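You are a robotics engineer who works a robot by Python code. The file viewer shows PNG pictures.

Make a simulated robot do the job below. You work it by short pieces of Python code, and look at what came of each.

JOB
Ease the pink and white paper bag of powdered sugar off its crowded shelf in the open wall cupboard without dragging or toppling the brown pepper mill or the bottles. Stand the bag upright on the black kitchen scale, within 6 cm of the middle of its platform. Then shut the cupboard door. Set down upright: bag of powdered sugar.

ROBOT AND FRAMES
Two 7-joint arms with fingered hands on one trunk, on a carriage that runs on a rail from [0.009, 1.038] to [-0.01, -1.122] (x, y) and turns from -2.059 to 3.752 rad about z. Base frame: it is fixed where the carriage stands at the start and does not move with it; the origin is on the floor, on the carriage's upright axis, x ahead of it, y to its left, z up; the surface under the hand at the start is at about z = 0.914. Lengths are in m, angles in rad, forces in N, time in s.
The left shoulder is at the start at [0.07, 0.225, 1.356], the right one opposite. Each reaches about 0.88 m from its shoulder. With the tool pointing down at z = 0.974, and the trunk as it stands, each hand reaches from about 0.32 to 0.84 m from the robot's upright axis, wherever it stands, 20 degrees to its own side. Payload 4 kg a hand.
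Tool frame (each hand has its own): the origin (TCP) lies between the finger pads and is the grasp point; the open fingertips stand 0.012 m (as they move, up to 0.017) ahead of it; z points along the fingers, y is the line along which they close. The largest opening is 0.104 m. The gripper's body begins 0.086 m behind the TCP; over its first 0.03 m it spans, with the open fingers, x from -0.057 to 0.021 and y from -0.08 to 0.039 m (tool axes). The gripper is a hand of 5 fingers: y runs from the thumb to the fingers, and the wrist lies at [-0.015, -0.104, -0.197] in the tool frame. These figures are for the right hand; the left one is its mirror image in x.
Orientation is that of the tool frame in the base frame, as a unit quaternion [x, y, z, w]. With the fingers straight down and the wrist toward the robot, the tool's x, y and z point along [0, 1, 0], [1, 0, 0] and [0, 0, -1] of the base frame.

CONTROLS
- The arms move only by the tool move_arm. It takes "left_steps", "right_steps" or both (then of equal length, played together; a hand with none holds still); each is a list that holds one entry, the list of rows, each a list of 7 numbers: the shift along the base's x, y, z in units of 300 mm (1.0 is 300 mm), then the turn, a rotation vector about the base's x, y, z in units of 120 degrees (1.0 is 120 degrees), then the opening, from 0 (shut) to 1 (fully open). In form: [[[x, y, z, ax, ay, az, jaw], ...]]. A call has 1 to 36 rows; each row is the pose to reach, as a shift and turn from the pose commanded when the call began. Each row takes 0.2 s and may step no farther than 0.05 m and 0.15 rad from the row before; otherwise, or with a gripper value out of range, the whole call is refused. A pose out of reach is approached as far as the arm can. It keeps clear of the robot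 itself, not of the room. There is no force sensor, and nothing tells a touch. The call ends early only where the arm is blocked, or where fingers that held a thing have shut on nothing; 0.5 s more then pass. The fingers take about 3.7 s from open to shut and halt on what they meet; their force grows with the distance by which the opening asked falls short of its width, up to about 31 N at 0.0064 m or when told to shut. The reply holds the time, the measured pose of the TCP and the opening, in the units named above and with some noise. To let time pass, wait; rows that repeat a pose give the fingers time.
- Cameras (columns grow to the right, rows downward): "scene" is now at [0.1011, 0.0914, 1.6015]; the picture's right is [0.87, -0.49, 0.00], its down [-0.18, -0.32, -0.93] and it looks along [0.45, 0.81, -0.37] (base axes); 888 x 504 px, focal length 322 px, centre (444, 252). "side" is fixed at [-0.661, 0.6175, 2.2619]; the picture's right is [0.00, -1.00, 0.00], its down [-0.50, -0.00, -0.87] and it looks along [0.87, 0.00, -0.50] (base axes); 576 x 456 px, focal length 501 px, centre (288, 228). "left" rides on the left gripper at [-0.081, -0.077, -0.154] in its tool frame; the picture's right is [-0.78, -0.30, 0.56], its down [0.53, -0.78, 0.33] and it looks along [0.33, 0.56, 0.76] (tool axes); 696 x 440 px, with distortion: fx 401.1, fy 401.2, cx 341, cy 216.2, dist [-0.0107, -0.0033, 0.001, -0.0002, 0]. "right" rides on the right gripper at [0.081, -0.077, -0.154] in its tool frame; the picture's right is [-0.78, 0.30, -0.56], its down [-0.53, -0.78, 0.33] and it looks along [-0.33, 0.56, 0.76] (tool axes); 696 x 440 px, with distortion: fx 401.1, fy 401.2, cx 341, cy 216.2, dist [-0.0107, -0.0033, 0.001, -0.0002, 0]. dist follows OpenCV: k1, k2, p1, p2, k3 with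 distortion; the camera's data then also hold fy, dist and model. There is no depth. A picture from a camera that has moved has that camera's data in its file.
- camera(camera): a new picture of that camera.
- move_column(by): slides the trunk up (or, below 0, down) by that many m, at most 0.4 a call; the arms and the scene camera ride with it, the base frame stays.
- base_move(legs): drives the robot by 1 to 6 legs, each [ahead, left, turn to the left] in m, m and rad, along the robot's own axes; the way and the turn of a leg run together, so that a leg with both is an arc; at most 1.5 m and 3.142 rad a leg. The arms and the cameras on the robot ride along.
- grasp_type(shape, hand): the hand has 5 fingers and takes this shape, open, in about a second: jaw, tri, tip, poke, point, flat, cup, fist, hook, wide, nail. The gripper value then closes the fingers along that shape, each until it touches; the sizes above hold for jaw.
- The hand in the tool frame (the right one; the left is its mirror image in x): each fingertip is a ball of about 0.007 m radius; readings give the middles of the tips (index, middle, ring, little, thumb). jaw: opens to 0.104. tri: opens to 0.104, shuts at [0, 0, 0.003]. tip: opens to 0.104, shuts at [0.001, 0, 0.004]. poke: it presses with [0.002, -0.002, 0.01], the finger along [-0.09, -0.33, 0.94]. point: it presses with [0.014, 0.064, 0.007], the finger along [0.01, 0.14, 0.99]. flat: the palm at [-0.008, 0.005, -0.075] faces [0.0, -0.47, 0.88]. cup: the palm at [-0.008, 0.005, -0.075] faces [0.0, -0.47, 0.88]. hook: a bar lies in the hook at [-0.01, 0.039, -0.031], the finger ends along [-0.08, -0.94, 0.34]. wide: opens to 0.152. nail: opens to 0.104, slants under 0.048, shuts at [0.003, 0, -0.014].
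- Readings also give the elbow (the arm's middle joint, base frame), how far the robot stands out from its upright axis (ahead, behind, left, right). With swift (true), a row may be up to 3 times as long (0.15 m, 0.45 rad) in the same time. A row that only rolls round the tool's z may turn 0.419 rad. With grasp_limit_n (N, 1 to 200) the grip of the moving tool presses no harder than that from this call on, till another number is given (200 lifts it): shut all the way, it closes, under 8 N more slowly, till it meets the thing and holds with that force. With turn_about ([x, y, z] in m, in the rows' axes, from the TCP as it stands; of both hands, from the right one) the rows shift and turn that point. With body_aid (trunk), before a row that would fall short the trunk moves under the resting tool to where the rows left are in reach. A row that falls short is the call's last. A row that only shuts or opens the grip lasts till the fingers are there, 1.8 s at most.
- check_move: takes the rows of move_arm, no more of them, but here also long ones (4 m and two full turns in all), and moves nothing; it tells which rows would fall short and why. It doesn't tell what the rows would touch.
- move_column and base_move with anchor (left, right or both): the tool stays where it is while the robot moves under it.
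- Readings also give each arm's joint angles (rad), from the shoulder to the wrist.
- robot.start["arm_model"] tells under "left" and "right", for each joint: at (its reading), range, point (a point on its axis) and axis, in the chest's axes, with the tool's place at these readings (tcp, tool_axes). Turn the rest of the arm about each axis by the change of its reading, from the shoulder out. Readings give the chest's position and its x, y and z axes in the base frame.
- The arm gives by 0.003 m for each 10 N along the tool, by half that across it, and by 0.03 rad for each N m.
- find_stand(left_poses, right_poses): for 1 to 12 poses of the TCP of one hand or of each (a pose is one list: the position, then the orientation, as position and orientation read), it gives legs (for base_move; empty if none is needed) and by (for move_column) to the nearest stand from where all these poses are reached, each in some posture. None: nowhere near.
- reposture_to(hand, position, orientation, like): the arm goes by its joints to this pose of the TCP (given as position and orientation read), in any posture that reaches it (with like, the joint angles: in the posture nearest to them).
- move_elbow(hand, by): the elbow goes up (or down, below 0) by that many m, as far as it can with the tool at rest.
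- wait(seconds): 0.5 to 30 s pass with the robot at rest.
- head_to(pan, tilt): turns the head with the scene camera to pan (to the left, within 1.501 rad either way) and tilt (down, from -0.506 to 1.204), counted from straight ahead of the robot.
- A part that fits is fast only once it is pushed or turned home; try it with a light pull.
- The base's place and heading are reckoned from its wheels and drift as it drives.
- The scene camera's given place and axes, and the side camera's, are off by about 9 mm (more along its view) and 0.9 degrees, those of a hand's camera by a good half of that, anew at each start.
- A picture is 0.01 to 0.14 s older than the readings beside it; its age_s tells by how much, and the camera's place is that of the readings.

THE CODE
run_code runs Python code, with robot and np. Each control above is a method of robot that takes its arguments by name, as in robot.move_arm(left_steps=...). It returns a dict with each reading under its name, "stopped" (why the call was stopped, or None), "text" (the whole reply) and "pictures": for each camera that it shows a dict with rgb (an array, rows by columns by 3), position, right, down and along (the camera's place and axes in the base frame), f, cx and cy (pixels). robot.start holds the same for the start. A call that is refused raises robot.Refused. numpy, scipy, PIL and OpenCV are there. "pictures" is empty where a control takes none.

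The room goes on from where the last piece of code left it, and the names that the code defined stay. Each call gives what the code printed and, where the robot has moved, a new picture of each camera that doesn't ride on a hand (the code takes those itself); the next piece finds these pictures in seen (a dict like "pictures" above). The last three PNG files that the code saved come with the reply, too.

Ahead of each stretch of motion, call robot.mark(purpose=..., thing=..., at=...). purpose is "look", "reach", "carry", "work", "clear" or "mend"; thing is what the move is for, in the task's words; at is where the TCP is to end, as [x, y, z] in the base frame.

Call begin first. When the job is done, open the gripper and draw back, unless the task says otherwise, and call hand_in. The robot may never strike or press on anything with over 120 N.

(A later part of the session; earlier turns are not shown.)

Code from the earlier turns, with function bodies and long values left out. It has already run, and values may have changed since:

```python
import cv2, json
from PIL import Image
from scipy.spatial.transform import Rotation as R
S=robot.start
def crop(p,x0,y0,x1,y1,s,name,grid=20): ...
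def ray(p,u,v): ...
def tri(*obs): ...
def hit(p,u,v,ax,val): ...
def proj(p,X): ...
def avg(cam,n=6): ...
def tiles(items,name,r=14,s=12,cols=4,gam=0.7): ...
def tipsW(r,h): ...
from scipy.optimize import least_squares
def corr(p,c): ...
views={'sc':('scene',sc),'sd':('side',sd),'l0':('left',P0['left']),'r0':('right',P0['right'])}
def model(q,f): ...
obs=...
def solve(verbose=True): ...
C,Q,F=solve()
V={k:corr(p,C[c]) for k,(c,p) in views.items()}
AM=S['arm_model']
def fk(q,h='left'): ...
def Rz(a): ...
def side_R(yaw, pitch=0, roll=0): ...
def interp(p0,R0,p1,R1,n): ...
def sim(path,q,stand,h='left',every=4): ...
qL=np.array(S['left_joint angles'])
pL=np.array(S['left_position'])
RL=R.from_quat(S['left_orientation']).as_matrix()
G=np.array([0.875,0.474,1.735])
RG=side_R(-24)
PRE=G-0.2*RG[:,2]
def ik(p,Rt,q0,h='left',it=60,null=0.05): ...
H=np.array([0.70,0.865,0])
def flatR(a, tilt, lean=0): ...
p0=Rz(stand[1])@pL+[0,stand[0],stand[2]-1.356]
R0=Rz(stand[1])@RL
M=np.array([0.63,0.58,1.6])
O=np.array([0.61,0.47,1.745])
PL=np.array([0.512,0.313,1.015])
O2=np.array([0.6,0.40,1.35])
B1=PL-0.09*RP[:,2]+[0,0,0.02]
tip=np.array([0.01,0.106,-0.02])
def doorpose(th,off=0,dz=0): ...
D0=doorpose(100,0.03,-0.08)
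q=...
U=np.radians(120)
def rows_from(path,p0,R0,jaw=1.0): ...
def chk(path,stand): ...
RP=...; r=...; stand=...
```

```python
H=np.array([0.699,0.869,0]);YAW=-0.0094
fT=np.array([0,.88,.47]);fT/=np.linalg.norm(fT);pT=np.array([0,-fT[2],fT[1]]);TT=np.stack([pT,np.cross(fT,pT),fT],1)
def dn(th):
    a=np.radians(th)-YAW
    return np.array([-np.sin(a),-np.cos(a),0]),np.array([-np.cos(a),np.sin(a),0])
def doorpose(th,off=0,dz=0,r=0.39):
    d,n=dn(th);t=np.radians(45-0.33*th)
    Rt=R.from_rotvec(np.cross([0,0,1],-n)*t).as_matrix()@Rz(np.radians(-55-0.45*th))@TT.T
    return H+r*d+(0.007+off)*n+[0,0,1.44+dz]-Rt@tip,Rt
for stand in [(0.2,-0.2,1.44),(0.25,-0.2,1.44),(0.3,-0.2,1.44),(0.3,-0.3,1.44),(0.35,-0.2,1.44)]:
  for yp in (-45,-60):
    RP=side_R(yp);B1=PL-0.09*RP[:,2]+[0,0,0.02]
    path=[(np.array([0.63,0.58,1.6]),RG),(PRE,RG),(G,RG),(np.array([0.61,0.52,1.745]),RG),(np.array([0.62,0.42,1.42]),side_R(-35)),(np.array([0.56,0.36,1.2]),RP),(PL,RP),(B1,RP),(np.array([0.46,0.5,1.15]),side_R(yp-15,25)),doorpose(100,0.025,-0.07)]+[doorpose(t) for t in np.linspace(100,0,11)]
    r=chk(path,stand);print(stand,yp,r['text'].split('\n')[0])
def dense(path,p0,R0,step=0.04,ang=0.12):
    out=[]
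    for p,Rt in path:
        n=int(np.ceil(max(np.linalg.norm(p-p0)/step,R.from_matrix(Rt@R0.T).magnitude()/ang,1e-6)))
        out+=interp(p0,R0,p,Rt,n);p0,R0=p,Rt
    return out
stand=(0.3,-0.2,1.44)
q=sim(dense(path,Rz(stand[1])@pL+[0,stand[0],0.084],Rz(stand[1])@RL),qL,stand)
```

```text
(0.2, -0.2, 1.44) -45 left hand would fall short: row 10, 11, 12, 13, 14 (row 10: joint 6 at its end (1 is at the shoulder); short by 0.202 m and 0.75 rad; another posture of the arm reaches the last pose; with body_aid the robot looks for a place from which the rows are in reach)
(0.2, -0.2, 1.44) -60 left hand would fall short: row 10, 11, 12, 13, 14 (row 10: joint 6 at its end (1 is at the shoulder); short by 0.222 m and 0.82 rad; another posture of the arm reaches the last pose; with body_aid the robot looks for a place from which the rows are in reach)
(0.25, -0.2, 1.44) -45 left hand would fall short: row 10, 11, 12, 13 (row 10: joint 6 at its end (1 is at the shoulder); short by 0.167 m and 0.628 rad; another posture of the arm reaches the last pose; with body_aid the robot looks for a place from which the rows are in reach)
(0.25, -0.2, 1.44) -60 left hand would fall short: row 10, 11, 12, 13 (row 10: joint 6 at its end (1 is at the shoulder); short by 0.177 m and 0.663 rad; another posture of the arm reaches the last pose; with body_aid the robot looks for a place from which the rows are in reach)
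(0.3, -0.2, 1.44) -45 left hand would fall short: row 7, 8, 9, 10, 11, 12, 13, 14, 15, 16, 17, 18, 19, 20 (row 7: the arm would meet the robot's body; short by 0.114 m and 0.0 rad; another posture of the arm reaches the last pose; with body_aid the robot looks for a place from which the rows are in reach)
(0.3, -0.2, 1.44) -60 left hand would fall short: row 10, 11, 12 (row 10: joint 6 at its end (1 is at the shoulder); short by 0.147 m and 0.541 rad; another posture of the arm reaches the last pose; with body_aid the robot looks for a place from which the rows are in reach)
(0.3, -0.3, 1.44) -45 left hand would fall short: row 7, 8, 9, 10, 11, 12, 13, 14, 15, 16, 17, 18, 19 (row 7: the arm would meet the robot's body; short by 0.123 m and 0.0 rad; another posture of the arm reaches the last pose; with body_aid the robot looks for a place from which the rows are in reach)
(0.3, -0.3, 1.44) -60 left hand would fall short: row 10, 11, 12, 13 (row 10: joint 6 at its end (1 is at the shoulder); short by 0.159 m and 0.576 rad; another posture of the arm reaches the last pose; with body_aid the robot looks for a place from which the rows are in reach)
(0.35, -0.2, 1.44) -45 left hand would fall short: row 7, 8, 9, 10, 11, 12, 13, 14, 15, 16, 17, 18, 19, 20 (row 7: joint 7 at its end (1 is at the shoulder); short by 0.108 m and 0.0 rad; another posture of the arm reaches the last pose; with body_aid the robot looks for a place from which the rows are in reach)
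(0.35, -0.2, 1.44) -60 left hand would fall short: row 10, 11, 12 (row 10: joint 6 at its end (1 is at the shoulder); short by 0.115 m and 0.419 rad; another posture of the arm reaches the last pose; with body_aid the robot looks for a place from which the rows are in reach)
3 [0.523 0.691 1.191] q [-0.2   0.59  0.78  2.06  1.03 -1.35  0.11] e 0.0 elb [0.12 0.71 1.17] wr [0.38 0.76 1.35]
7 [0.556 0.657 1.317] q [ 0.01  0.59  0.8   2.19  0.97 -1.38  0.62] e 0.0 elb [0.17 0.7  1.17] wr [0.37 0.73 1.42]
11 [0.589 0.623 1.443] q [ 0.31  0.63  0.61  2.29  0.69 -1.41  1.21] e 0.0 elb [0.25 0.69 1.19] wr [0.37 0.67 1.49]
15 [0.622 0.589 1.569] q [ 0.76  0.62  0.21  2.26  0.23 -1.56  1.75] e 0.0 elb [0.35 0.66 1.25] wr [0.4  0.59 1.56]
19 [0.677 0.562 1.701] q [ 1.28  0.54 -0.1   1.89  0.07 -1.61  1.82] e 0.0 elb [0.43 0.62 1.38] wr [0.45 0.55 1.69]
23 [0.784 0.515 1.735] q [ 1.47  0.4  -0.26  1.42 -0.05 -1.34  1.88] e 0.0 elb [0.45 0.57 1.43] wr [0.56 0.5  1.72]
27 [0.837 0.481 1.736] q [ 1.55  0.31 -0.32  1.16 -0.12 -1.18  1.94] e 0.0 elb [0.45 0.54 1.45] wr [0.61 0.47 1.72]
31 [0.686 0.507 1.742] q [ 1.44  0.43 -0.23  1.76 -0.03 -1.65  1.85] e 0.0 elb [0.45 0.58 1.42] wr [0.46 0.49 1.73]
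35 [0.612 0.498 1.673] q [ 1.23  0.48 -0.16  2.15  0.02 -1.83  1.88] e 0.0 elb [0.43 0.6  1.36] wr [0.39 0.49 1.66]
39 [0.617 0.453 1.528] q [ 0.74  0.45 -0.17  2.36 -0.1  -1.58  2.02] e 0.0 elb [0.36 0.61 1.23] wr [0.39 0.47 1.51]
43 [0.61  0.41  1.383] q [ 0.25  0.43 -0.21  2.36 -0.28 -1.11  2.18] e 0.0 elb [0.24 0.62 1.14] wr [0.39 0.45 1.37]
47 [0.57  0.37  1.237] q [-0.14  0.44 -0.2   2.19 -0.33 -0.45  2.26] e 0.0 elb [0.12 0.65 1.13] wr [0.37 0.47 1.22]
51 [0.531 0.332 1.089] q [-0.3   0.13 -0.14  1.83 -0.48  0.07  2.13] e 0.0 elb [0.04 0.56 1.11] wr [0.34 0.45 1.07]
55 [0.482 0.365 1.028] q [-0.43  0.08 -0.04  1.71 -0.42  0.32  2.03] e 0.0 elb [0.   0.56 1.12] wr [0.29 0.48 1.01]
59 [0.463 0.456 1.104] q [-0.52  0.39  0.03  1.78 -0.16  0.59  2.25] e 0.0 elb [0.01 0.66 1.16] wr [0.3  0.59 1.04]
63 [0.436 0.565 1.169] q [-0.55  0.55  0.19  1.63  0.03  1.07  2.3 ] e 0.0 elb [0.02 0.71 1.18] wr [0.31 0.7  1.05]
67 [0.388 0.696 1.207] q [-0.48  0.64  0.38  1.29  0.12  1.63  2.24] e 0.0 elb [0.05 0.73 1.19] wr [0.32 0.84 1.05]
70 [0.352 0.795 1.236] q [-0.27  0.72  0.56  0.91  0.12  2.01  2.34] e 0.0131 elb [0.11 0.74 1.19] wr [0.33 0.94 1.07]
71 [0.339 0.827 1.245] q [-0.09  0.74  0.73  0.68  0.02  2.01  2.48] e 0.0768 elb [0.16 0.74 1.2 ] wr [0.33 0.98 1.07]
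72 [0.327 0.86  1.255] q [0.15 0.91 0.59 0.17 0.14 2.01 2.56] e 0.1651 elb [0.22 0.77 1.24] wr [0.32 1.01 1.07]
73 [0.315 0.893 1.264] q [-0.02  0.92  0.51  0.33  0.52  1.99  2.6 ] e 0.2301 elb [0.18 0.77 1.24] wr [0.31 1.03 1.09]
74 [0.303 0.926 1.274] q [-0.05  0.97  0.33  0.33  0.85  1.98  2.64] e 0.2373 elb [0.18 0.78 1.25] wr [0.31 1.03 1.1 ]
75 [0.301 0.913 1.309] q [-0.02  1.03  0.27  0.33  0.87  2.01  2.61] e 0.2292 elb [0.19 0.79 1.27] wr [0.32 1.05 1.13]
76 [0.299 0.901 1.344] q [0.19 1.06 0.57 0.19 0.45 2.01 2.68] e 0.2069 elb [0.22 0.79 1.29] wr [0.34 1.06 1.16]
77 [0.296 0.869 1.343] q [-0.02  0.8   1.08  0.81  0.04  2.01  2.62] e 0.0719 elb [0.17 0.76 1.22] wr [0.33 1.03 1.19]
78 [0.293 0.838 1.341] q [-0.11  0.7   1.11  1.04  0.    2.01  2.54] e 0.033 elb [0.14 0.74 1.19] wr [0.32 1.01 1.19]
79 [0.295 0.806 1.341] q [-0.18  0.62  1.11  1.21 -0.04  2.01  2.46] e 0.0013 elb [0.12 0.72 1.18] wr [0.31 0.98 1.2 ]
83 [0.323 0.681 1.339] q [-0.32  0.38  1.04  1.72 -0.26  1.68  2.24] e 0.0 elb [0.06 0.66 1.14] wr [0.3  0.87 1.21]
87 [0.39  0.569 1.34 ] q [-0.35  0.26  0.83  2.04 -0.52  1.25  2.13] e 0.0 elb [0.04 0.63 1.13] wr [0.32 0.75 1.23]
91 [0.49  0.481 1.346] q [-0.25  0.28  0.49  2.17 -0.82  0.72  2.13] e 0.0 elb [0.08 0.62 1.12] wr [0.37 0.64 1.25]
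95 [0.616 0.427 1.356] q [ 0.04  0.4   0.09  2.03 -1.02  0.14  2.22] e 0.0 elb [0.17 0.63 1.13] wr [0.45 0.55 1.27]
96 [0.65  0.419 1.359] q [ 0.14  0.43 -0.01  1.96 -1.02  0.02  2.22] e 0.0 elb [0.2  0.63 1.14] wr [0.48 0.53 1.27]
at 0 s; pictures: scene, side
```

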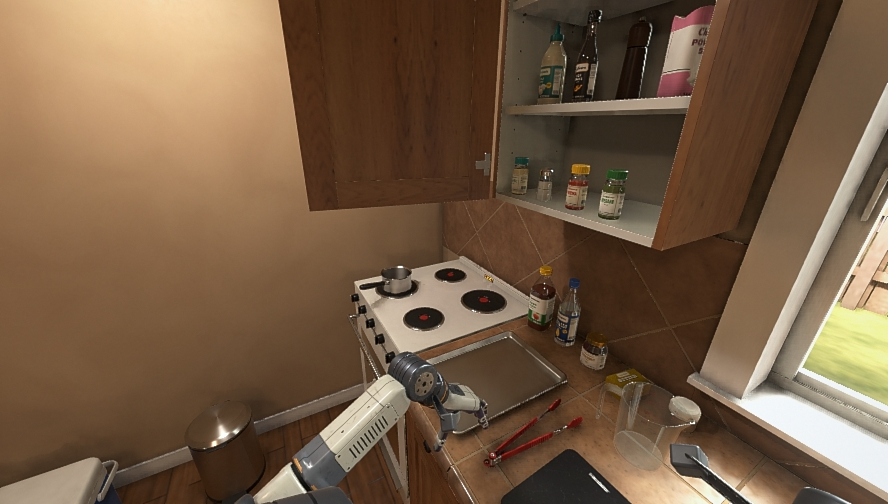

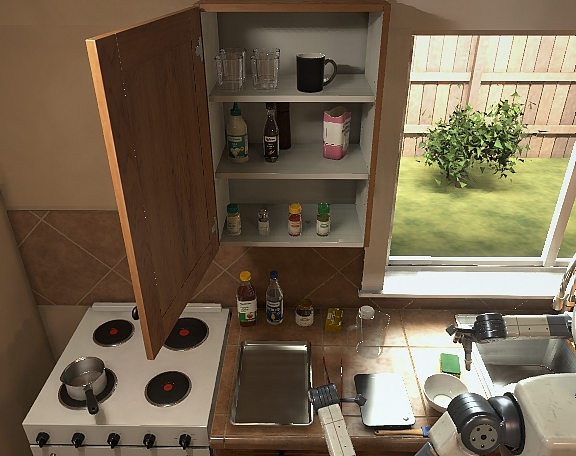

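```python
FT=np.array(S['left_fingertips'])
def doorpose(th,off=0,dz=0,r=0.38,tw=45,t1=60):
    d,n=dn(th);s=np.clip(1-th/100,0,1);t=np.radians(5+(t1-5)*s)
    # tool z up, tool y at azimuth ay, then tipped toward the door
    ay=np.radians(180-th-tw*s)
    Rt=R.from_rotvec(np.cross([0,0,1],-n)*t).as_matrix()@Rz(ay-np.pi/2)
    w=FT[:4]@Rt.T
    p=H+r*d+[0,0,1.44+dz]-w[1]
    p=p+n*(0.007+off-((p+w-H)@n).min())
    return p,Rt
for stand in [(0.15,-0.2,1.44),(0.2,-0.2,1.44),(0.15,-0.25,1.44)]:
  for yp in (-40,-55):
    RP=side_R(yp);B1=PL-0.09*RP[:,2]+[0,0,0.02]
    path=[(np.array([0.63,0.58,1.6]),RG),(PRE,RG),(G+[0.015,0,0.01],RG),(np.array([0.61,0.52,1.745]),RG),(np.array([0.59,0.48,1.42]),side_R(-40)),(np.array([0.54,0.38,1.18]),RP),(PL,RP),(B1,RP),(np.array([0.46,0.55,1.17]),side_R(yp+15,35)),doorpose(100,0.025,-0.07)]+[doorpose(t) for t in np.linspace(100,0,11)]
    r=chk(path,stand);print(stand,yp,r['text'].split('\n')[0])
stand=(0.15,-0.2,1.44)
q=sim(dense(path,Rz(stand[1])@pL+[0,stand[0],0.084],Rz(stand[1])@RL),qL,stand)
```

```text
(0.15, -0.2, 1.44) -40 every row is in reach
(0.15, -0.2, 1.44) -55 every row is in reach
(0.2, -0.2, 1.44) -40 every row is in reach
(0.2, -0.2, 1.44) -55 every row is in reach
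(0.15, -0.25, 1.44) -40 every row is in reach
(0.15, -0.25, 1.44) -55 left hand would fall short: row 19 (row 19: the arm would meet the robot's body; short by 0.033 m and 0.087 rad; another posture of the arm reaches the last pose; with body_aid the robot looks for a place from which the rows are in reach)
3 [0.523 0.576 1.191] q [-0.21  0.63  0.84  1.96  1.09 -1.35  0.03] e 0.0 elb [0.12 0.57 1.18] wr [0.38 0.64 1.35]
7 [0.556 0.578 1.317] q [-0.02  0.67  0.92  2.01  1.11 -1.36  0.46] e 0.0 elb [0.17 0.57 1.18] wr [0.37 0.65 1.42]
11 [0.589 0.579 1.443] q [ 0.2   0.74  0.85  2.05  0.94 -1.31  0.99] e 0.0 elb [0.22 0.58 1.21] wr [0.37 0.63 1.49]
15 [0.622 0.58  1.569] q [ 0.54  0.84  0.58  2.04  0.6  -1.32  1.6 ] e 0.0 elb [0.29 0.59 1.26] wr [0.4  0.58 1.56]
19 [0.677 0.562 1.701] q [ 1.18  0.94  0.01  1.72  0.47 -1.36  1.8 ] e 0.0 elb [0.36 0.59 1.38] wr [0.45 0.55 1.69]
23 [0.791 0.515 1.74 ] q [ 1.51  0.71 -0.26  1.27  0.28 -1.16  1.77] e 0.0 elb [0.42 0.52 1.44] wr [0.57 0.5  1.72]
27 [0.855 0.48  1.745] q [ 1.64  0.56 -0.34  0.97  0.17 -0.99  1.78] e 0.0 elb [0.43 0.47 1.48] wr [0.63 0.46 1.73]
31 [0.715 0.503 1.745] q [ 1.44  0.78 -0.2   1.58  0.32 -1.39  1.82] e 0.0 elb [0.4  0.54 1.43] wr [0.49 0.49 1.73]
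35 [0.608 0.516 1.709] q [ 1.19  0.97  0.04  1.96  0.52 -1.58  1.89] e 0.0 elb [0.35 0.59 1.39] wr [0.38 0.51 1.69]
39 [0.599 0.498 1.564] q [ 0.49  0.81  0.5   2.23  0.58 -1.35  1.83] e 0.0 elb [0.29 0.58 1.25] wr [0.38 0.52 1.55]
43 [0.59 0.48 1.42] q [ 0.05  0.5   0.66  2.29  0.69 -0.98  1.56] e 0.0 elb [0.18 0.52 1.15] wr [0.37 0.53 1.4 ]
47 [0.561 0.423 1.283] q [-0.3   0.34  0.53  2.23  0.91 -0.53  1.21] e 0.0 elb [0.06 0.49 1.13] wr [0.35 0.5  1.27]
51 [0.534 0.367 1.147] q [-0.52  0.69  0.03  1.98  1.26  0.21  0.94] e 0.0 elb [0.05 0.59 1.2 ] wr [0.34 0.47 1.13]
55 [0.512 0.313 1.015] q [-0.32  0.63 -0.4   1.61  1.    0.57  1.1 ] e 0.0 elb [0.08 0.56 1.17] wr [0.31 0.41 1.  ]
59 [0.46  0.414 1.057] q [-0.58  0.85 -0.3   1.69  1.03  0.83  1.3 ] e 0.0 elb [0.06 0.63 1.24] wr [0.26 0.51 1.02]
63 [0.46  0.523 1.148] q [-0.67  0.88 -0.14  1.66  1.12  1.17  1.59] e 0.0 elb [0.05 0.64 1.26] wr [0.27 0.56 1.04]
67 [0.419 0.65  1.222] q [-0.76  0.86  0.11  1.55  1.19  1.43  1.86] e 0.0 elb [0.03 0.64 1.27] wr [0.27 0.63 1.05]
71 [0.365 0.783 1.291] q [-0.73  0.81  0.41  1.37  1.29  1.51  2.15] e 0.0 elb [0.03 0.63 1.26] wr [0.28 0.73 1.09]
75 [0.31  0.916 1.361] q [-0.55  0.85  0.67  1.1   1.42  1.43  2.39] e 0.0 elb [0.07 0.64 1.25] wr [0.31 0.83 1.16]
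79 [0.303 0.823 1.425] q [-0.63  0.69  0.85  1.55  1.3   1.35  2.03] e 0.0 elb [0.03 0.61 1.23] wr [0.31 0.76 1.21]
83 [0.332 0.695 1.416] q [-0.52  0.56  0.72  1.76  1.01  1.39  1.67] e 0.0 elb [0.03 0.57 1.19] wr [0.33 0.67 1.19]
87 [0.4   0.583 1.409] q [-0.39  0.48  0.54  1.88  0.77  1.26  1.26] e 0.0 elb [0.05 0.54 1.16] wr [0.37 0.58 1.19]
91 [0.503 0.497 1.406] q [-0.15  0.38  0.33  1.89  0.65  1.    0.84] e 0.0 elb [0.11 0.49 1.13] wr [0.43 0.49 1.2 ]
95 [0.63  0.448 1.407] q [0.19 0.2  0.22 1.73 0.63 0.75 0.41] e 0.0 elb [0.21 0.41 1.12] wr [0.51 0.41 1.22]
97 [0.7   0.439 1.408] q [0.39 0.09 0.23 1.55 0.64 0.72 0.21] e 0.0 elb [0.27 0.36 1.14] wr [0.57 0.38 1.24]
at 0 s; pictures: scene, side
```

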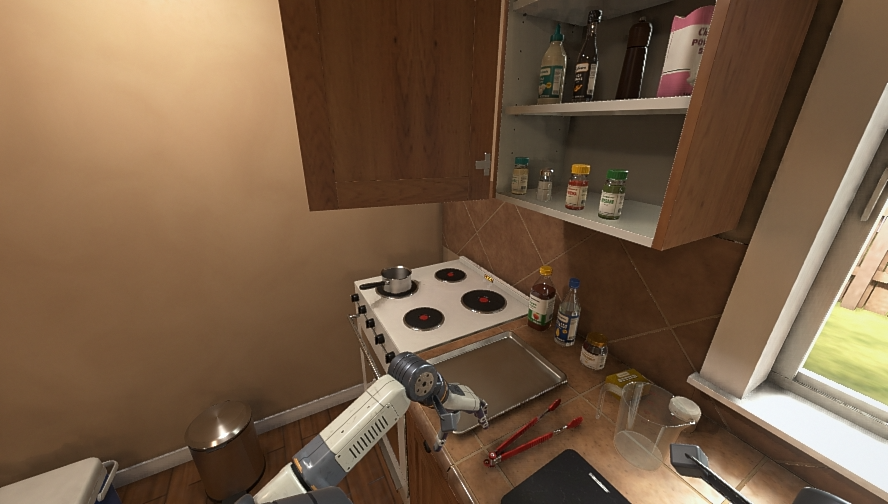

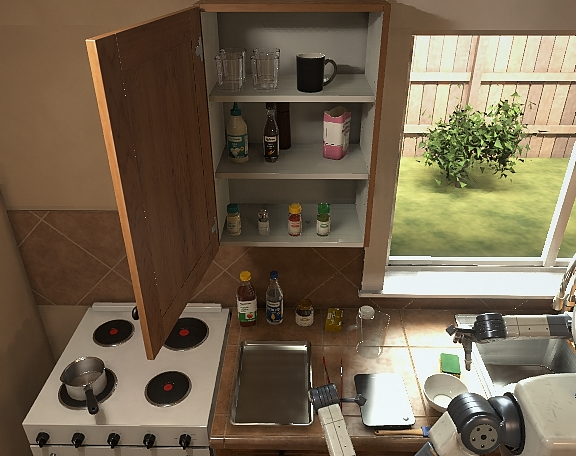

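```python
robot.mark(purpose='reach',thing='bag of powdered sugar',at=G.tolist())
r=robot.move_column(by=0.08);print(r['stopped'])
r=robot.base_move(legs=[[-0.015,0.16,-0.2]]);print(r['text'])
S1=r
```

```text
None
clock: 3.5
left_position: [0.4898, 0.5902, 1.0609]
left_orientation: [0.773, 0.634, 0.0, 0.001]
left_width: 0.1039
left_shape: jaw
left_fingertips: [[-0.0057, 0.0578, 0.0026], [0.0114, 0.0593, 0.004], [0.0275, 0.0598, 0.0001], [0.043, 0.0575, -0.0196], [0.0006, -0.0587, 0.0019]]
left_joint angles: [-0.342, 0.627, 0.621, 1.904, 0.911, -1.246, -0.271]
left_elbow: [0.0819, 0.588, 1.1797]
right_position: [0.521, 0.1458, 1.2113]
right_orientation: [0.774, 0.634, -0.001, 0.001]
right_width: 0.1037
right_shape: jaw
right_fingertips: [[0.0057, 0.0579, 0.0034], [-0.0105, 0.0585, 0.0041], [-0.0277, 0.0592, 0.0001], [-0.0428, 0.0569, -0.0193], [-0.0005, -0.0595, 0.0016]]
right_joint angles: [1.466, 0.138, -1.548, 1.768, -2.316, 1.627, -1.543]
right_elbow: [0.3504, -0.1661, 1.402]
trunk travel left (down, up): [-0.931, 0.009]
robot x, y, heading: [-0.0002, 0.1589, -0.198]
stands out: [0.59, 0.329, 1.1, 1.501]
chest position: [0.0011, 0.1636, 1.4367]
chest axes: [[0.9805, -0.1966, 0.0002], [0.1966, 0.9805, -0.0015], [0.0001, 0.0015, 1.0]]
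head pan, tilt: [1.061, 0.38]
at 4 s; pictures: scene, side
```

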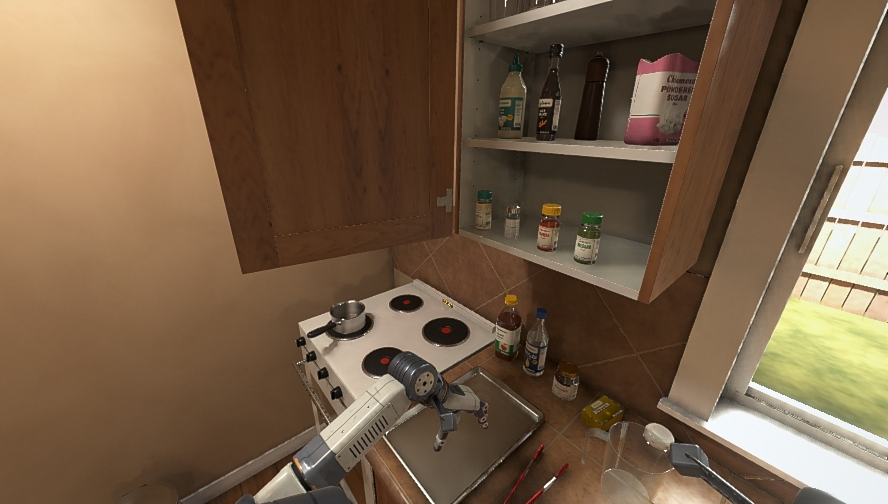

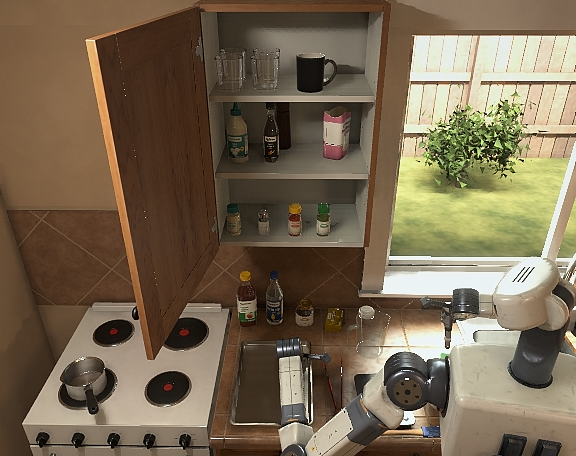

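```python
sc1=avg('scene',4);sd1=avg('side',3);l1=avg('left',1);r1=avg('right',1)
views.update(sc1=('scene',sc1),sd1=('side',sd1),l1=('left',l1),r1=('right',r1))
V={k:corr(p,C[c]) for k,(c,p) in views.items()}
m=model(Q,F)
names=['bL','bR','bRl','bRo','mL','uL','dlo','B','h1','h2','h3','yc','gc','tc','jc','bc']
pp=proj(V['sc1'],np.array([m[n] for n in names]));print(dict(zip(names,pp.round(1).tolist())))
tiles([(sc1,*u) for u in pp],'a.png')
crop(sc1,600,30,730,170,9,'b.png',10)
Image.fromarray(np.vstack([l1['rgb'],r1['rgb']])).resize((1044,1320)).save('c.png')
print(proj(V['l1'],np.array([m[n] for n in ['A','B','tp','tl']])),proj(V['r1'],np.array([m[n] for n in 'CD'])))
```

```text
{'bL': [458.6, 228.0], 'bR': [638.8, 291.0], 'bRl': [636.5, 299.8], 'bRo': [647.5, 303.9], 'mL': [465.3, 138.5], 'uL': [469.0, 27.6], 'dlo': [241.8, 273.5], 'B': [559.5, 433.4], 'h1': [384.3, 360.5], 'h2': [445.4, 329.9], 'h3': [406.1, 301.8], 'yc': [551.5, 205.2], 'gc': [591.9, 214.1], 'tc': [484.4, 191.3], 'jc': [510.6, 297.6], 'bc': [541.0, 310.8]}
[[587.98299668 282.77940174]
 [356.02826394  65.47586045]
 [653.90365966 239.80188811]
 [379.52415382  90.03413412]] [[220.44896963 141.42768167]
 [117.91939752 420.23166987]]
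at 4 s; pictures: a.png, b.png, c.png
```

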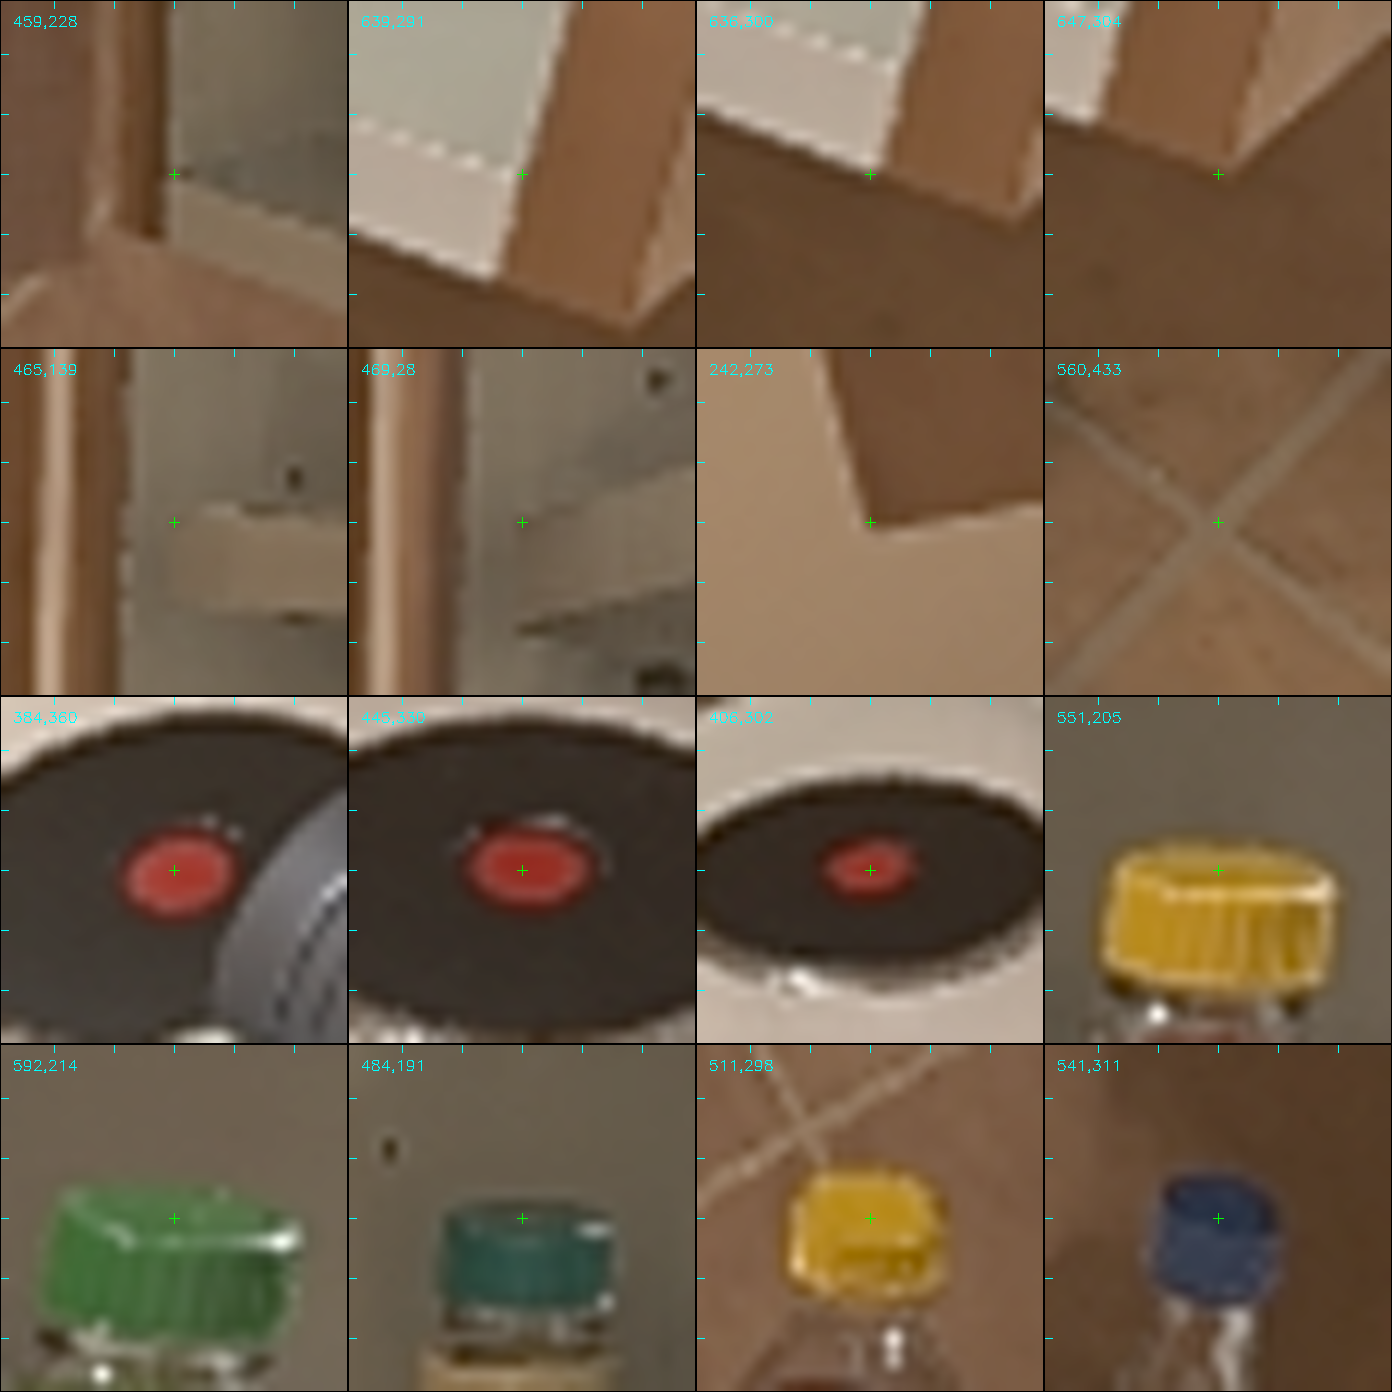

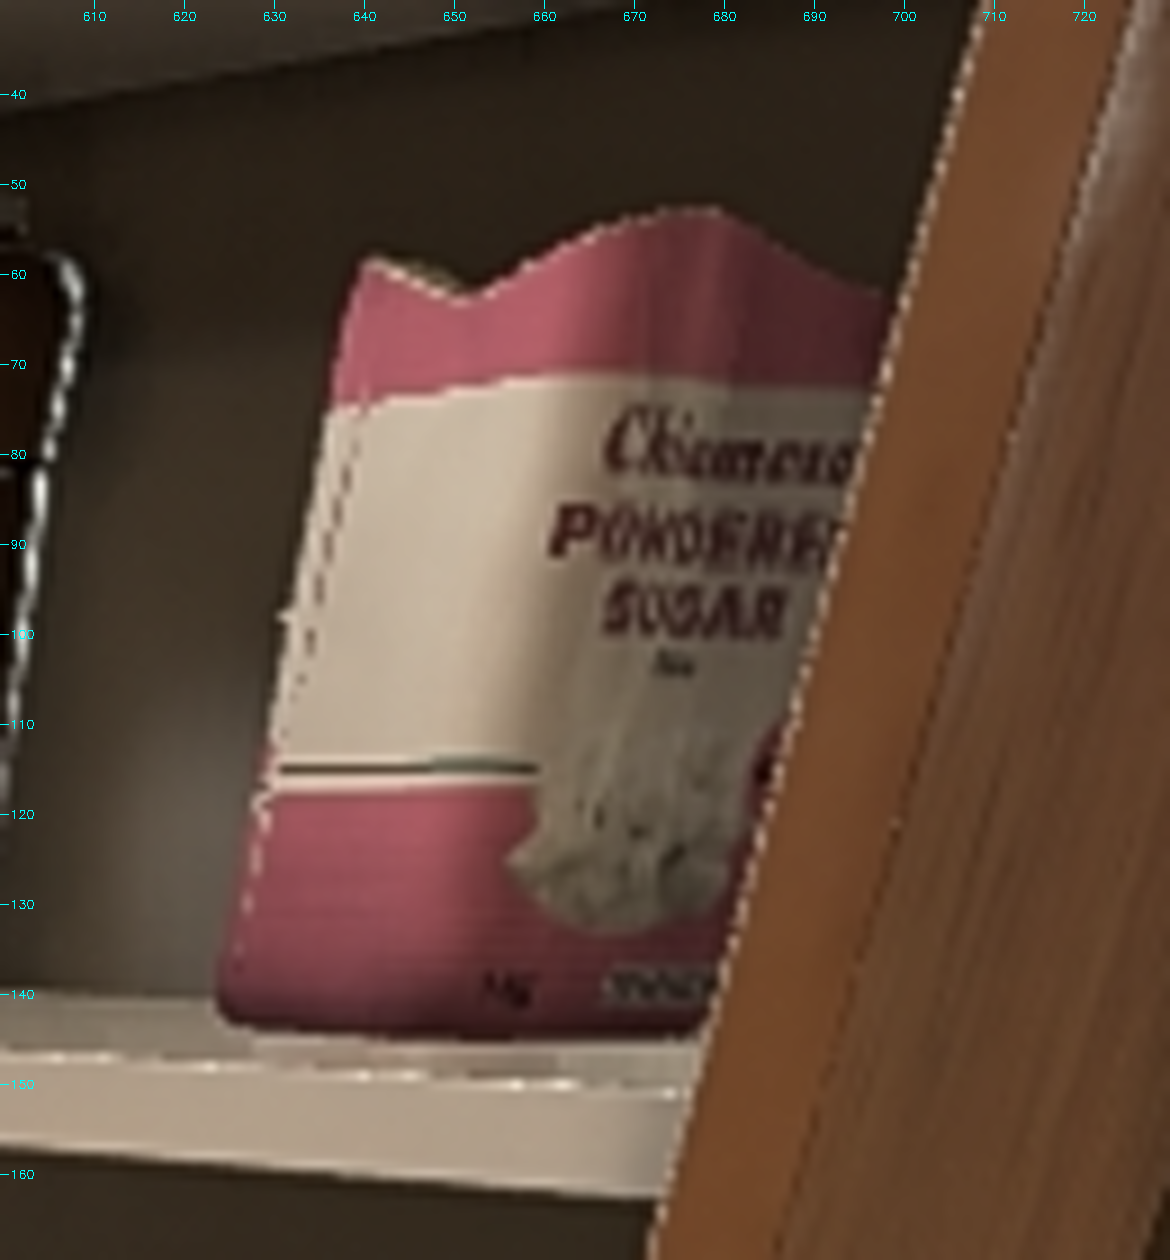

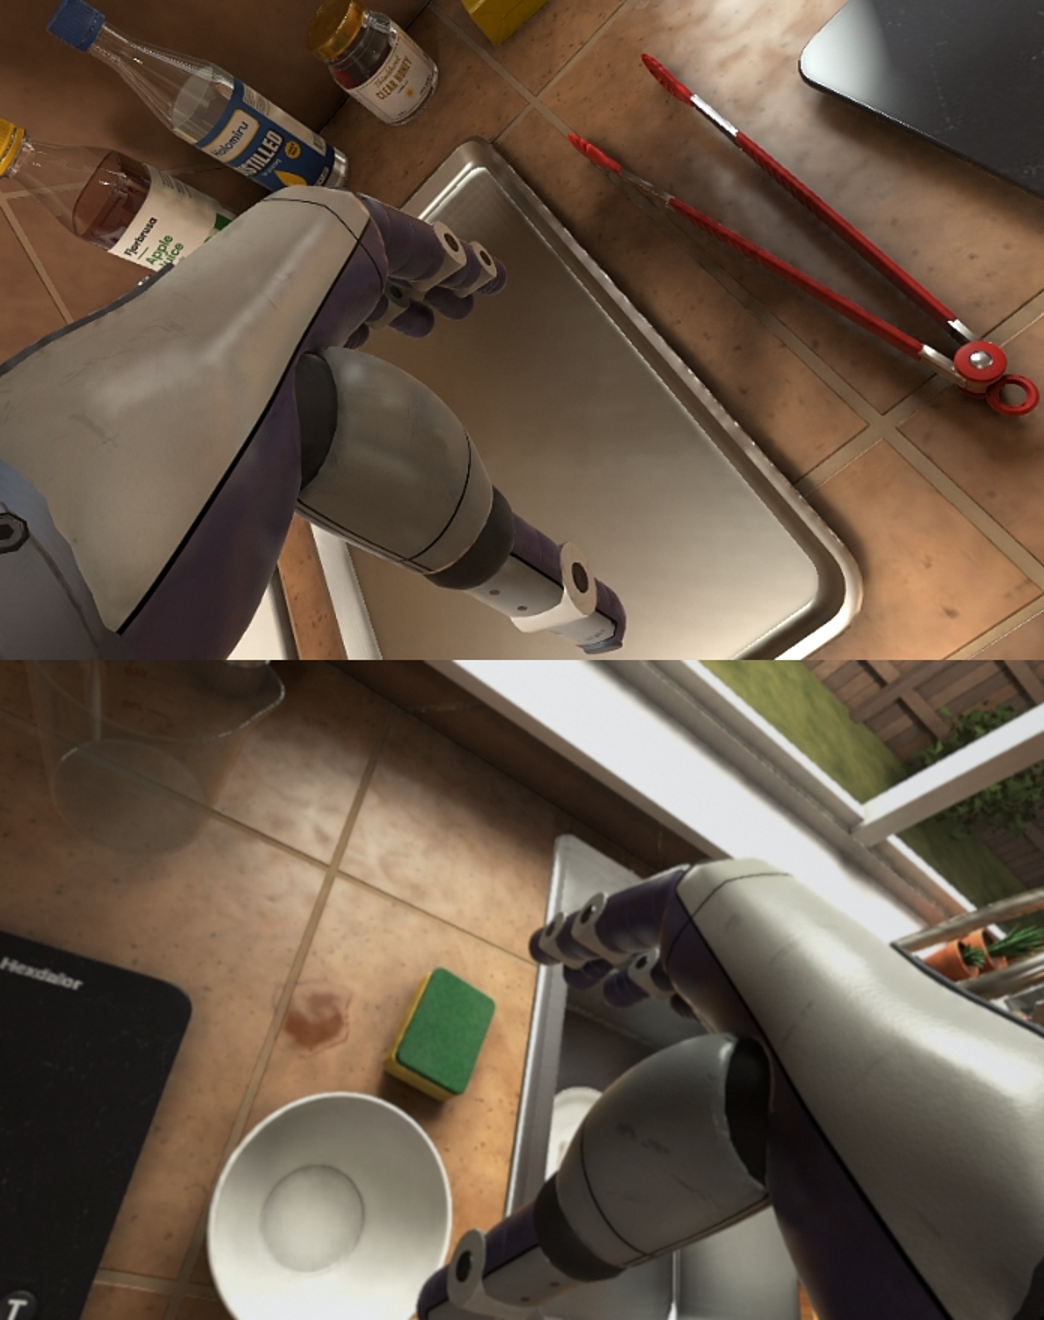

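```python
obs+=[('sc1','bL',458.3,228.2,.7),('sc1','bR',639,291.3,.7),('sc1','bRl',636.9,300,.7),('sc1','bRo',648,304.2,.7),('sc1','mL',465.5,137.7,1.2),('sc1','uL',468,27.8,1.2),('sc1','dlo',242,273.8,.7),('sc1','B',559.5,433.1,.5),
('sc1','h1',384.4,360.4,.4),('sc1','h2',445.5,329.8,.4),('sc1','h3',406,301.7,.4),('sc1','yc',551.4,205,1),('sc1','gc',592,213.8,1),('sc1','tc',484.5,191,1),
('l1','A',588,284,1),('l1','B',356.5,66.5,1),('l1','tp',653.5,239.5,1),('l1','tl',380,90.5,1.5),('r1','C',221.5,139.5,1)]
C,Q,F=solve()
V={k:corr(p,C[c]) for k,(c,p) in views.items()}
def ring(b,z,n=120):
    cx,cy,yw,a,w,e=b[:6];t=np.linspace(0,2*np.pi,n,endpoint=False)
    rr=(np.abs(np.cos(t)/a)**e+np.abs(np.sin(t)/w)**e)**(-1/e)
    return np.stack([rr*np.cos(t),rr*np.sin(t),0*t],1)@Rz(yw).T+[cx,cy,z]
def dpoly(P,uv):
    A=P;B=np.roll(P,-1,0);d=B-A;s=np.clip(((uv-A)*d).sum(1)/(d*d).sum(1),0,1)
    return np.linalg.norm(A+s[:,None]*d-uv,axis=1).min()
# band edges: (view, level index, u, v); silhouettes: (view, level, side, u)
bp=[('sd',1,324,121),('sd',1,330,122),('sd',1,335,122.8),('sd',1,340,123.3),('sd',1,343,122.3),('sd',1,346,119.7),('sd',1,350,116.5),
('sd',0,326,144.6),('sd',0,332,145.4),('sd',0,338,146.1),('sd',0,341,145.6),
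('sc1',1,645,73.3),('sc1',1,665,71),('sc1',1,690,72.5),('sc1',0,635,117.6),('sc1',0,652,116.8)]
bs=[('sd',1,-1,323),('sd',1,1,350.4),('sd',0,-1,322.4),('sd',0,1,348.6),('sc1',1,-1,635.8),('sc1',0,-1,628),('sc',1,-1,670.3),('sc',0,-1,661)]
def bres(b):
    r=[]
    for v,l,u,w in bp: r.append(dpoly(proj(V[v],ring(b,b[6+l])),np.array([u,w]))/(0.4 if v[0]=='s' else 1.5))
    for v,l,s,u in bs:
        P=proj(V[v],ring(b,b[6+l]))[:,0];r.append(((P.max() if s>0 else P.min())-u)/(0.5 if v[0]=='s' else 1.5))
    r.append((b[5]-5)/1.5)
    return r
o=least_squares(bres,[0.88,0.472,-0.42,0.045,0.03,5,1.705,1.78],x_scale=[.01,.01,.1,.01,.01,1,.01,.01]);BAG=o.x;print(BAG.round(4),o.cost,np.sqrt(np.diag(np.linalg.inv(o.jac.T@o.jac))).round(4))
print('rim peak',tri((V['sc1'],677,52.5),(V['sd'],345.5,111)),'text centre',tri((V['sc1'],676.5,97.5),(V['sd'],346,131)))
def over(v,box,s,name,curves):
    x0,y0,x1,y1=box;im=cv2.resize(np.ascontiguousarray(v['rgb'][y0:y1,x0:x1]),None,fx=s,fy=s,interpolation=cv2.INTER_CUBIC)
    for c in curves:
        P=((proj(v,c)-[x0,y0]+.5)*s).astype(np.int32)
        if len(P)==1: cv2.drawMarker(im,tuple(int(a) for a in P[0]),(0,255,0),cv2.MARKER_CROSS,12,1)
        else: cv2.polylines(im,[P],True,(0,255,0),1)
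    Image.fromarray(im).save(name)
cur=[ring(BAG,z) for z in (Q['zm'],BAG[6],BAG[7])]
over(V['sc1'],(600,30,730,170),6,'a.png',cur);over(V['sd'],(310,95,385,185),10,'b.png',cur)
```

```text
12.610049949384575
{'scene': array([ 0.0006,  0.009 , -0.0054,  0.0046, -0.0115,  0.0054]), 'side': array([ 0.0039, -0.0063,  0.0014,  0.0011,  0.0015, -0.0058]), 'left': array([ 0.0023, -0.0008,  0.0041, -0.002 ,  0.0046, -0.0021]), 'right': array([-0.0017, -0.0013,  0.0046, -0.0005,  0.0005,  0.0023])}
{'yaw': -0.0096, 'xf': 0.7088, 'yl': 0.8587, 'yr': 0.3951, 'zb': 1.4025, 't': 0.0178, 'zm': 1.6541, 'zu': 1.8894, 'xs': 0.7231, 'xb': 0.9819, 'tx': 0.448, 'ty': 0.5079, 'ts': 0.3252, 'zc': 0.9158, 'zs': 1.2336, 'dx': 0.1969, 'dy': 0.9466, 'zt': 2.1223, 'dzb': 1.4041}
{'yc': array([0.768, 0.61 , 1.523]), 'gc': array([0.77 , 0.519, 1.522]), 'tc': array([0.77 , 0.812, 1.522]), 'jc': array([0.916, 0.799, 1.151]), 'bc': array([0.928, 0.689, 1.148]), 'h1': array([0.567, 1.05 , 0.918]), 'h2': array([0.848, 1.048, 0.918]), 'h3': array([0.852, 1.329, 0.918]), 'tp': array([0.444, 0.464, 0.944]), 'tl': array([0.696, 0.505, 0.94 ])}
[('l0', 'A', array([0.5, 1.3]))]
[ 0.8695  0.4778 -0.5563  0.0401  0.0323  5.9761  1.7032  1.7772] 8.352115992453172 [0.0016 0.0006 0.0431 0.0015 0.0012 1.2206 0.0004 0.0003]
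rim peak (array([0.844 , 0.4565, 1.807 ]), [0.0032, 0.0032]) text centre (array([0.8654, 0.4479, 1.7373]), [0.0015, 0.0015])
at 4 s; pictures: a.png, b.png
```

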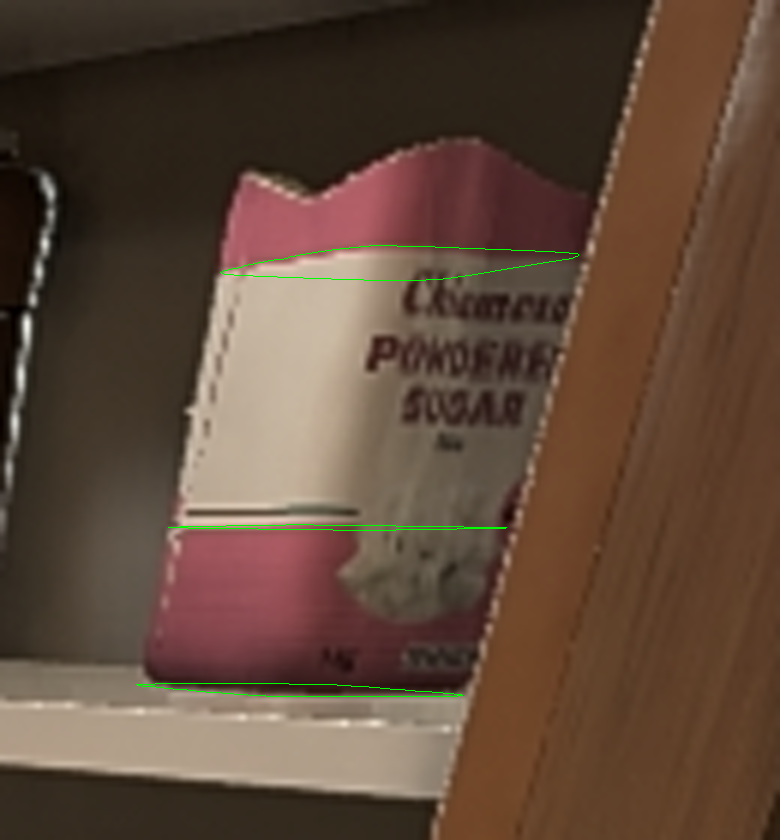

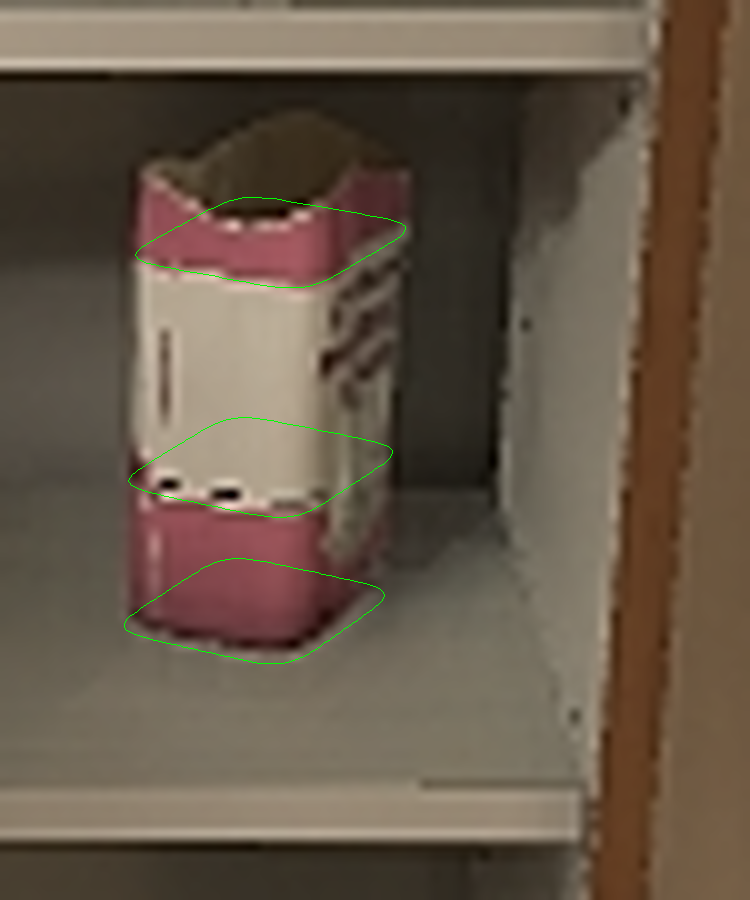

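```python
from scipy.interpolate import PchipInterpolator
from scipy.spatial.transform import RotationSpline
def smooth(wps,step=0.042,ang=0.13,ramp=3,end=0.35):
    P=np.array([w[0] for w in wps]);Rs=R.from_matrix([w[1] for w in wps])
    d=np.maximum(np.linalg.norm(np.diff(P,axis=0),axis=1)/step,(Rs[1:]*Rs[:-1].inv()).magnitude()/ang);t=np.r_[0,np.cumsum(d)]
    fp=PchipInterpolator(t,P);rv=PchipInterpolator(t,(Rs*Rs[0].inv()).as_rotvec());fr=lambda s:R.from_rotvec(rv(s))*Rs[0]
    ts=np.linspace(0,t[-1],600);Pp=fp(ts);Rr=fr(ts)
    L=np.r_[0,np.cumsum(np.maximum(np.linalg.norm(np.diff(Pp,axis=0),axis=1)/step,(Rr[1:]*Rr[:-1].inv()).magnitude()/ang))]
    n=1
    while True:
        i=np.arange(n);w=np.minimum(1,end+(1-end)*np.minimum(i,n-1-i)/ramp)
        if w.sum()>=L[-1]:break
        n+=1
    s=np.interp(np.cumsum(w)/w.sum()*L[-1],L,ts)
    return [(fp(a),fr(a).as_matrix()) for a in s]
def pose(r,h='left'): return np.array(r[h+'_position']),R.from_quat(r[h+'_orientation']).as_matrix()
HS=[(*f,0.008) for f in FT]+[(-0.006,0.06,-0.03,0.012),(0.027,0.06,-0.03,0.012),(0.046,0.05,-0.04,0.012),(-0.008,0.035,-0.07,0.016),(0.042,0.03,-0.07,0.016),(0,-0.057,-0.03,0.012),(0,-0.05,-0.07,0.018),(0.015,-0.03,-0.11,0.043),(0.015,-0.07,-0.15,0.04),(0.015,-0.104,-0.197,0.058),(-0.081,-0.08,-0.16,0.028)]
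HS=np.array(HS)
def boxes():
    q=Q;return {'bottom':([q['xf'],q['yr'],q['zb']],[1,q['yl'],q['zb']+.018]),'mid':([q['xs'],q['yr'],q['zm']-.018],[1,q['yl'],q['zm']]),'up':([q['xs'],q['yr'],q['zu']-.018],[1,q['yl'],q['zu']]),
    'wallR':([q['xf'],q['yr']-.018,q['zb']],[1,q['yr'],2.13]),'wallL':([q['xf'],q['yl'],q['zb']],[1,q['yl']+.018,2.13]),'soy':([.815,.665,1.65],[.87,.72,1.87]),'counter':([.355,-1,0.87],[1,1.5,.916]),'scale':([.40,.23,.9],[.622,.405,.933]),'tongs':([.41,.44,.9],[.70,.515,.947]),'jug':([.65,.30,.9],[.77,.46,1.08]),'bowl':([.44,.05,.9],[.58,.19,.99]),'rhand':([.35,.08,1.19],[.60,.27,1.47]),'pot':([.38,1.18,.9],[.66,1.42,1.02])}
def clear(path,sph=HS):
    out={}
    for i,pr in enumerate(path):
        X=(pr[0]+sph[:,:3]@pr[1].T)@Rz(Q['yaw'])
        for k,(lo,hi) in boxes().items():
            d=np.linalg.norm(np.maximum(0,np.maximum(np.array(lo)-X,X-np.array(hi))),axis=1)-sph[:,3]
            if k not in out or d.min()<out[k][0]: out[k]=(round(float(d.min()),3),i,int(d.argmin()))
    return {k:v for k,v in out.items() if v[0]<0.1}
stand=(0.1636,-0.198,1.4367)
G=np.array([0.875,0.475,1.737]);RG=side_R(-27);PRE=G-0.13*RG[:,2]
cur=pose(S1)
path=smooth([cur,(np.array([0.59,0.59,1.58]),RG),(np.array([0.645,0.582,1.728]),RG),(PRE,RG)])
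print(len(path),clear(path),clear([(G,RG),(G+[0,0,.012],RG)]))
print(robot.check_move(left_steps=[rows_from(path+[(G,RG)],*cur)])['text'])
q=sim(path,np.array(S1['left_joint angles']),stand,every=2)
```

```text
28 {'mid': (0.025, 27, 7), 'wallR': (0.085, 27, 4), 'soy': (0.07, 27, 2)} {'mid': (0.025, 0, 7), 'up': (0.024, 1, 15), 'wallR': (0.027, 1, 4)}
every row is in reach
left fingertips at the last pose, as now bent (base frame): [[0.904, 0.524, 1.743], [0.905, 0.524, 1.726], [0.902, 0.527, 1.709], [0.884, 0.533, 1.694], [0.85, 0.42, 1.737]]
1 [0.49  0.59  1.076] q [-0.34  0.59  0.69  1.91  0.97 -1.25 -0.24] e 0.0 elb [0.08 0.58 1.17] wr [0.38 0.64 1.27]
3 [0.492 0.59  1.108] q [-0.32  0.53  0.8   1.94  1.06 -1.26 -0.17] e 0.0 elb [0.07 0.57 1.16] wr [0.36 0.65 1.28]
5 [0.495 0.59  1.147] q [-0.29  0.47  0.91  1.97  1.14 -1.26 -0.05] e 0.0 elb [0.08 0.55 1.15] wr [0.34 0.67 1.29]
7 [0.5   0.59  1.189] q [-0.24  0.41  0.99  2.01  1.19 -1.24  0.12] e 0.0 elb [0.08 0.53 1.14] wr [0.32 0.67 1.3 ]
9 [0.508 0.59  1.236] q [-0.18  0.37  1.05  2.07  1.19 -1.22  0.32] e 0.0 elb [0.1  0.52 1.13] wr [0.31 0.66 1.32]
11 [0.518 0.59  1.292] q [-0.1   0.35  1.07  2.14  1.13 -1.19  0.58] e 0.0 elb [0.12 0.51 1.12] wr [0.31 0.65 1.34]
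13 [0.534 0.59  1.36 ] q [ 0.02  0.37  1.05  2.22  0.98 -1.19  0.92] e 0.0 elb [0.16 0.5  1.13] wr [0.31 0.63 1.38]
15 [0.553 0.59  1.438] q [ 0.2   0.47  0.95  2.26  0.77 -1.26  1.26] e 0.0 elb [0.21 0.52 1.15] wr [0.33 0.6  1.44]
17 [0.573 0.59  1.517] q [ 0.39  0.63  0.8   2.22  0.63 -1.36  1.52] e 0.0 elb [0.27 0.56 1.2 ] wr [0.35 0.59 1.5 ]
19 [0.594 0.59  1.595] q [ 0.62  0.83  0.6   2.1   0.6  -1.42  1.67] e 0.0 elb [0.3  0.6  1.27] wr [0.37 0.59 1.58]
21 [0.613 0.588 1.673] q [ 0.94  1.01  0.3   1.91  0.63 -1.43  1.78] e 0.0 elb [0.32 0.63 1.35] wr [0.39 0.58 1.66]
23 [0.66  0.578 1.731] q [ 1.32  1.   -0.07  1.67  0.59 -1.38  1.78] e 0.0 elb [0.35 0.61 1.41] wr [0.44 0.57 1.72]
25 [0.726 0.55  1.736] q [ 1.43  0.87 -0.21  1.49  0.47 -1.27  1.77] e 0.0 elb [0.38 0.58 1.42] wr [0.5  0.55 1.72]
27 [0.759 0.534 1.737] q [ 1.48  0.8  -0.26  1.39  0.41 -1.21  1.77] e 0.0 elb [0.4  0.56 1.43] wr [0.54 0.53 1.72]
at 4 s; pictures: scene, side
```

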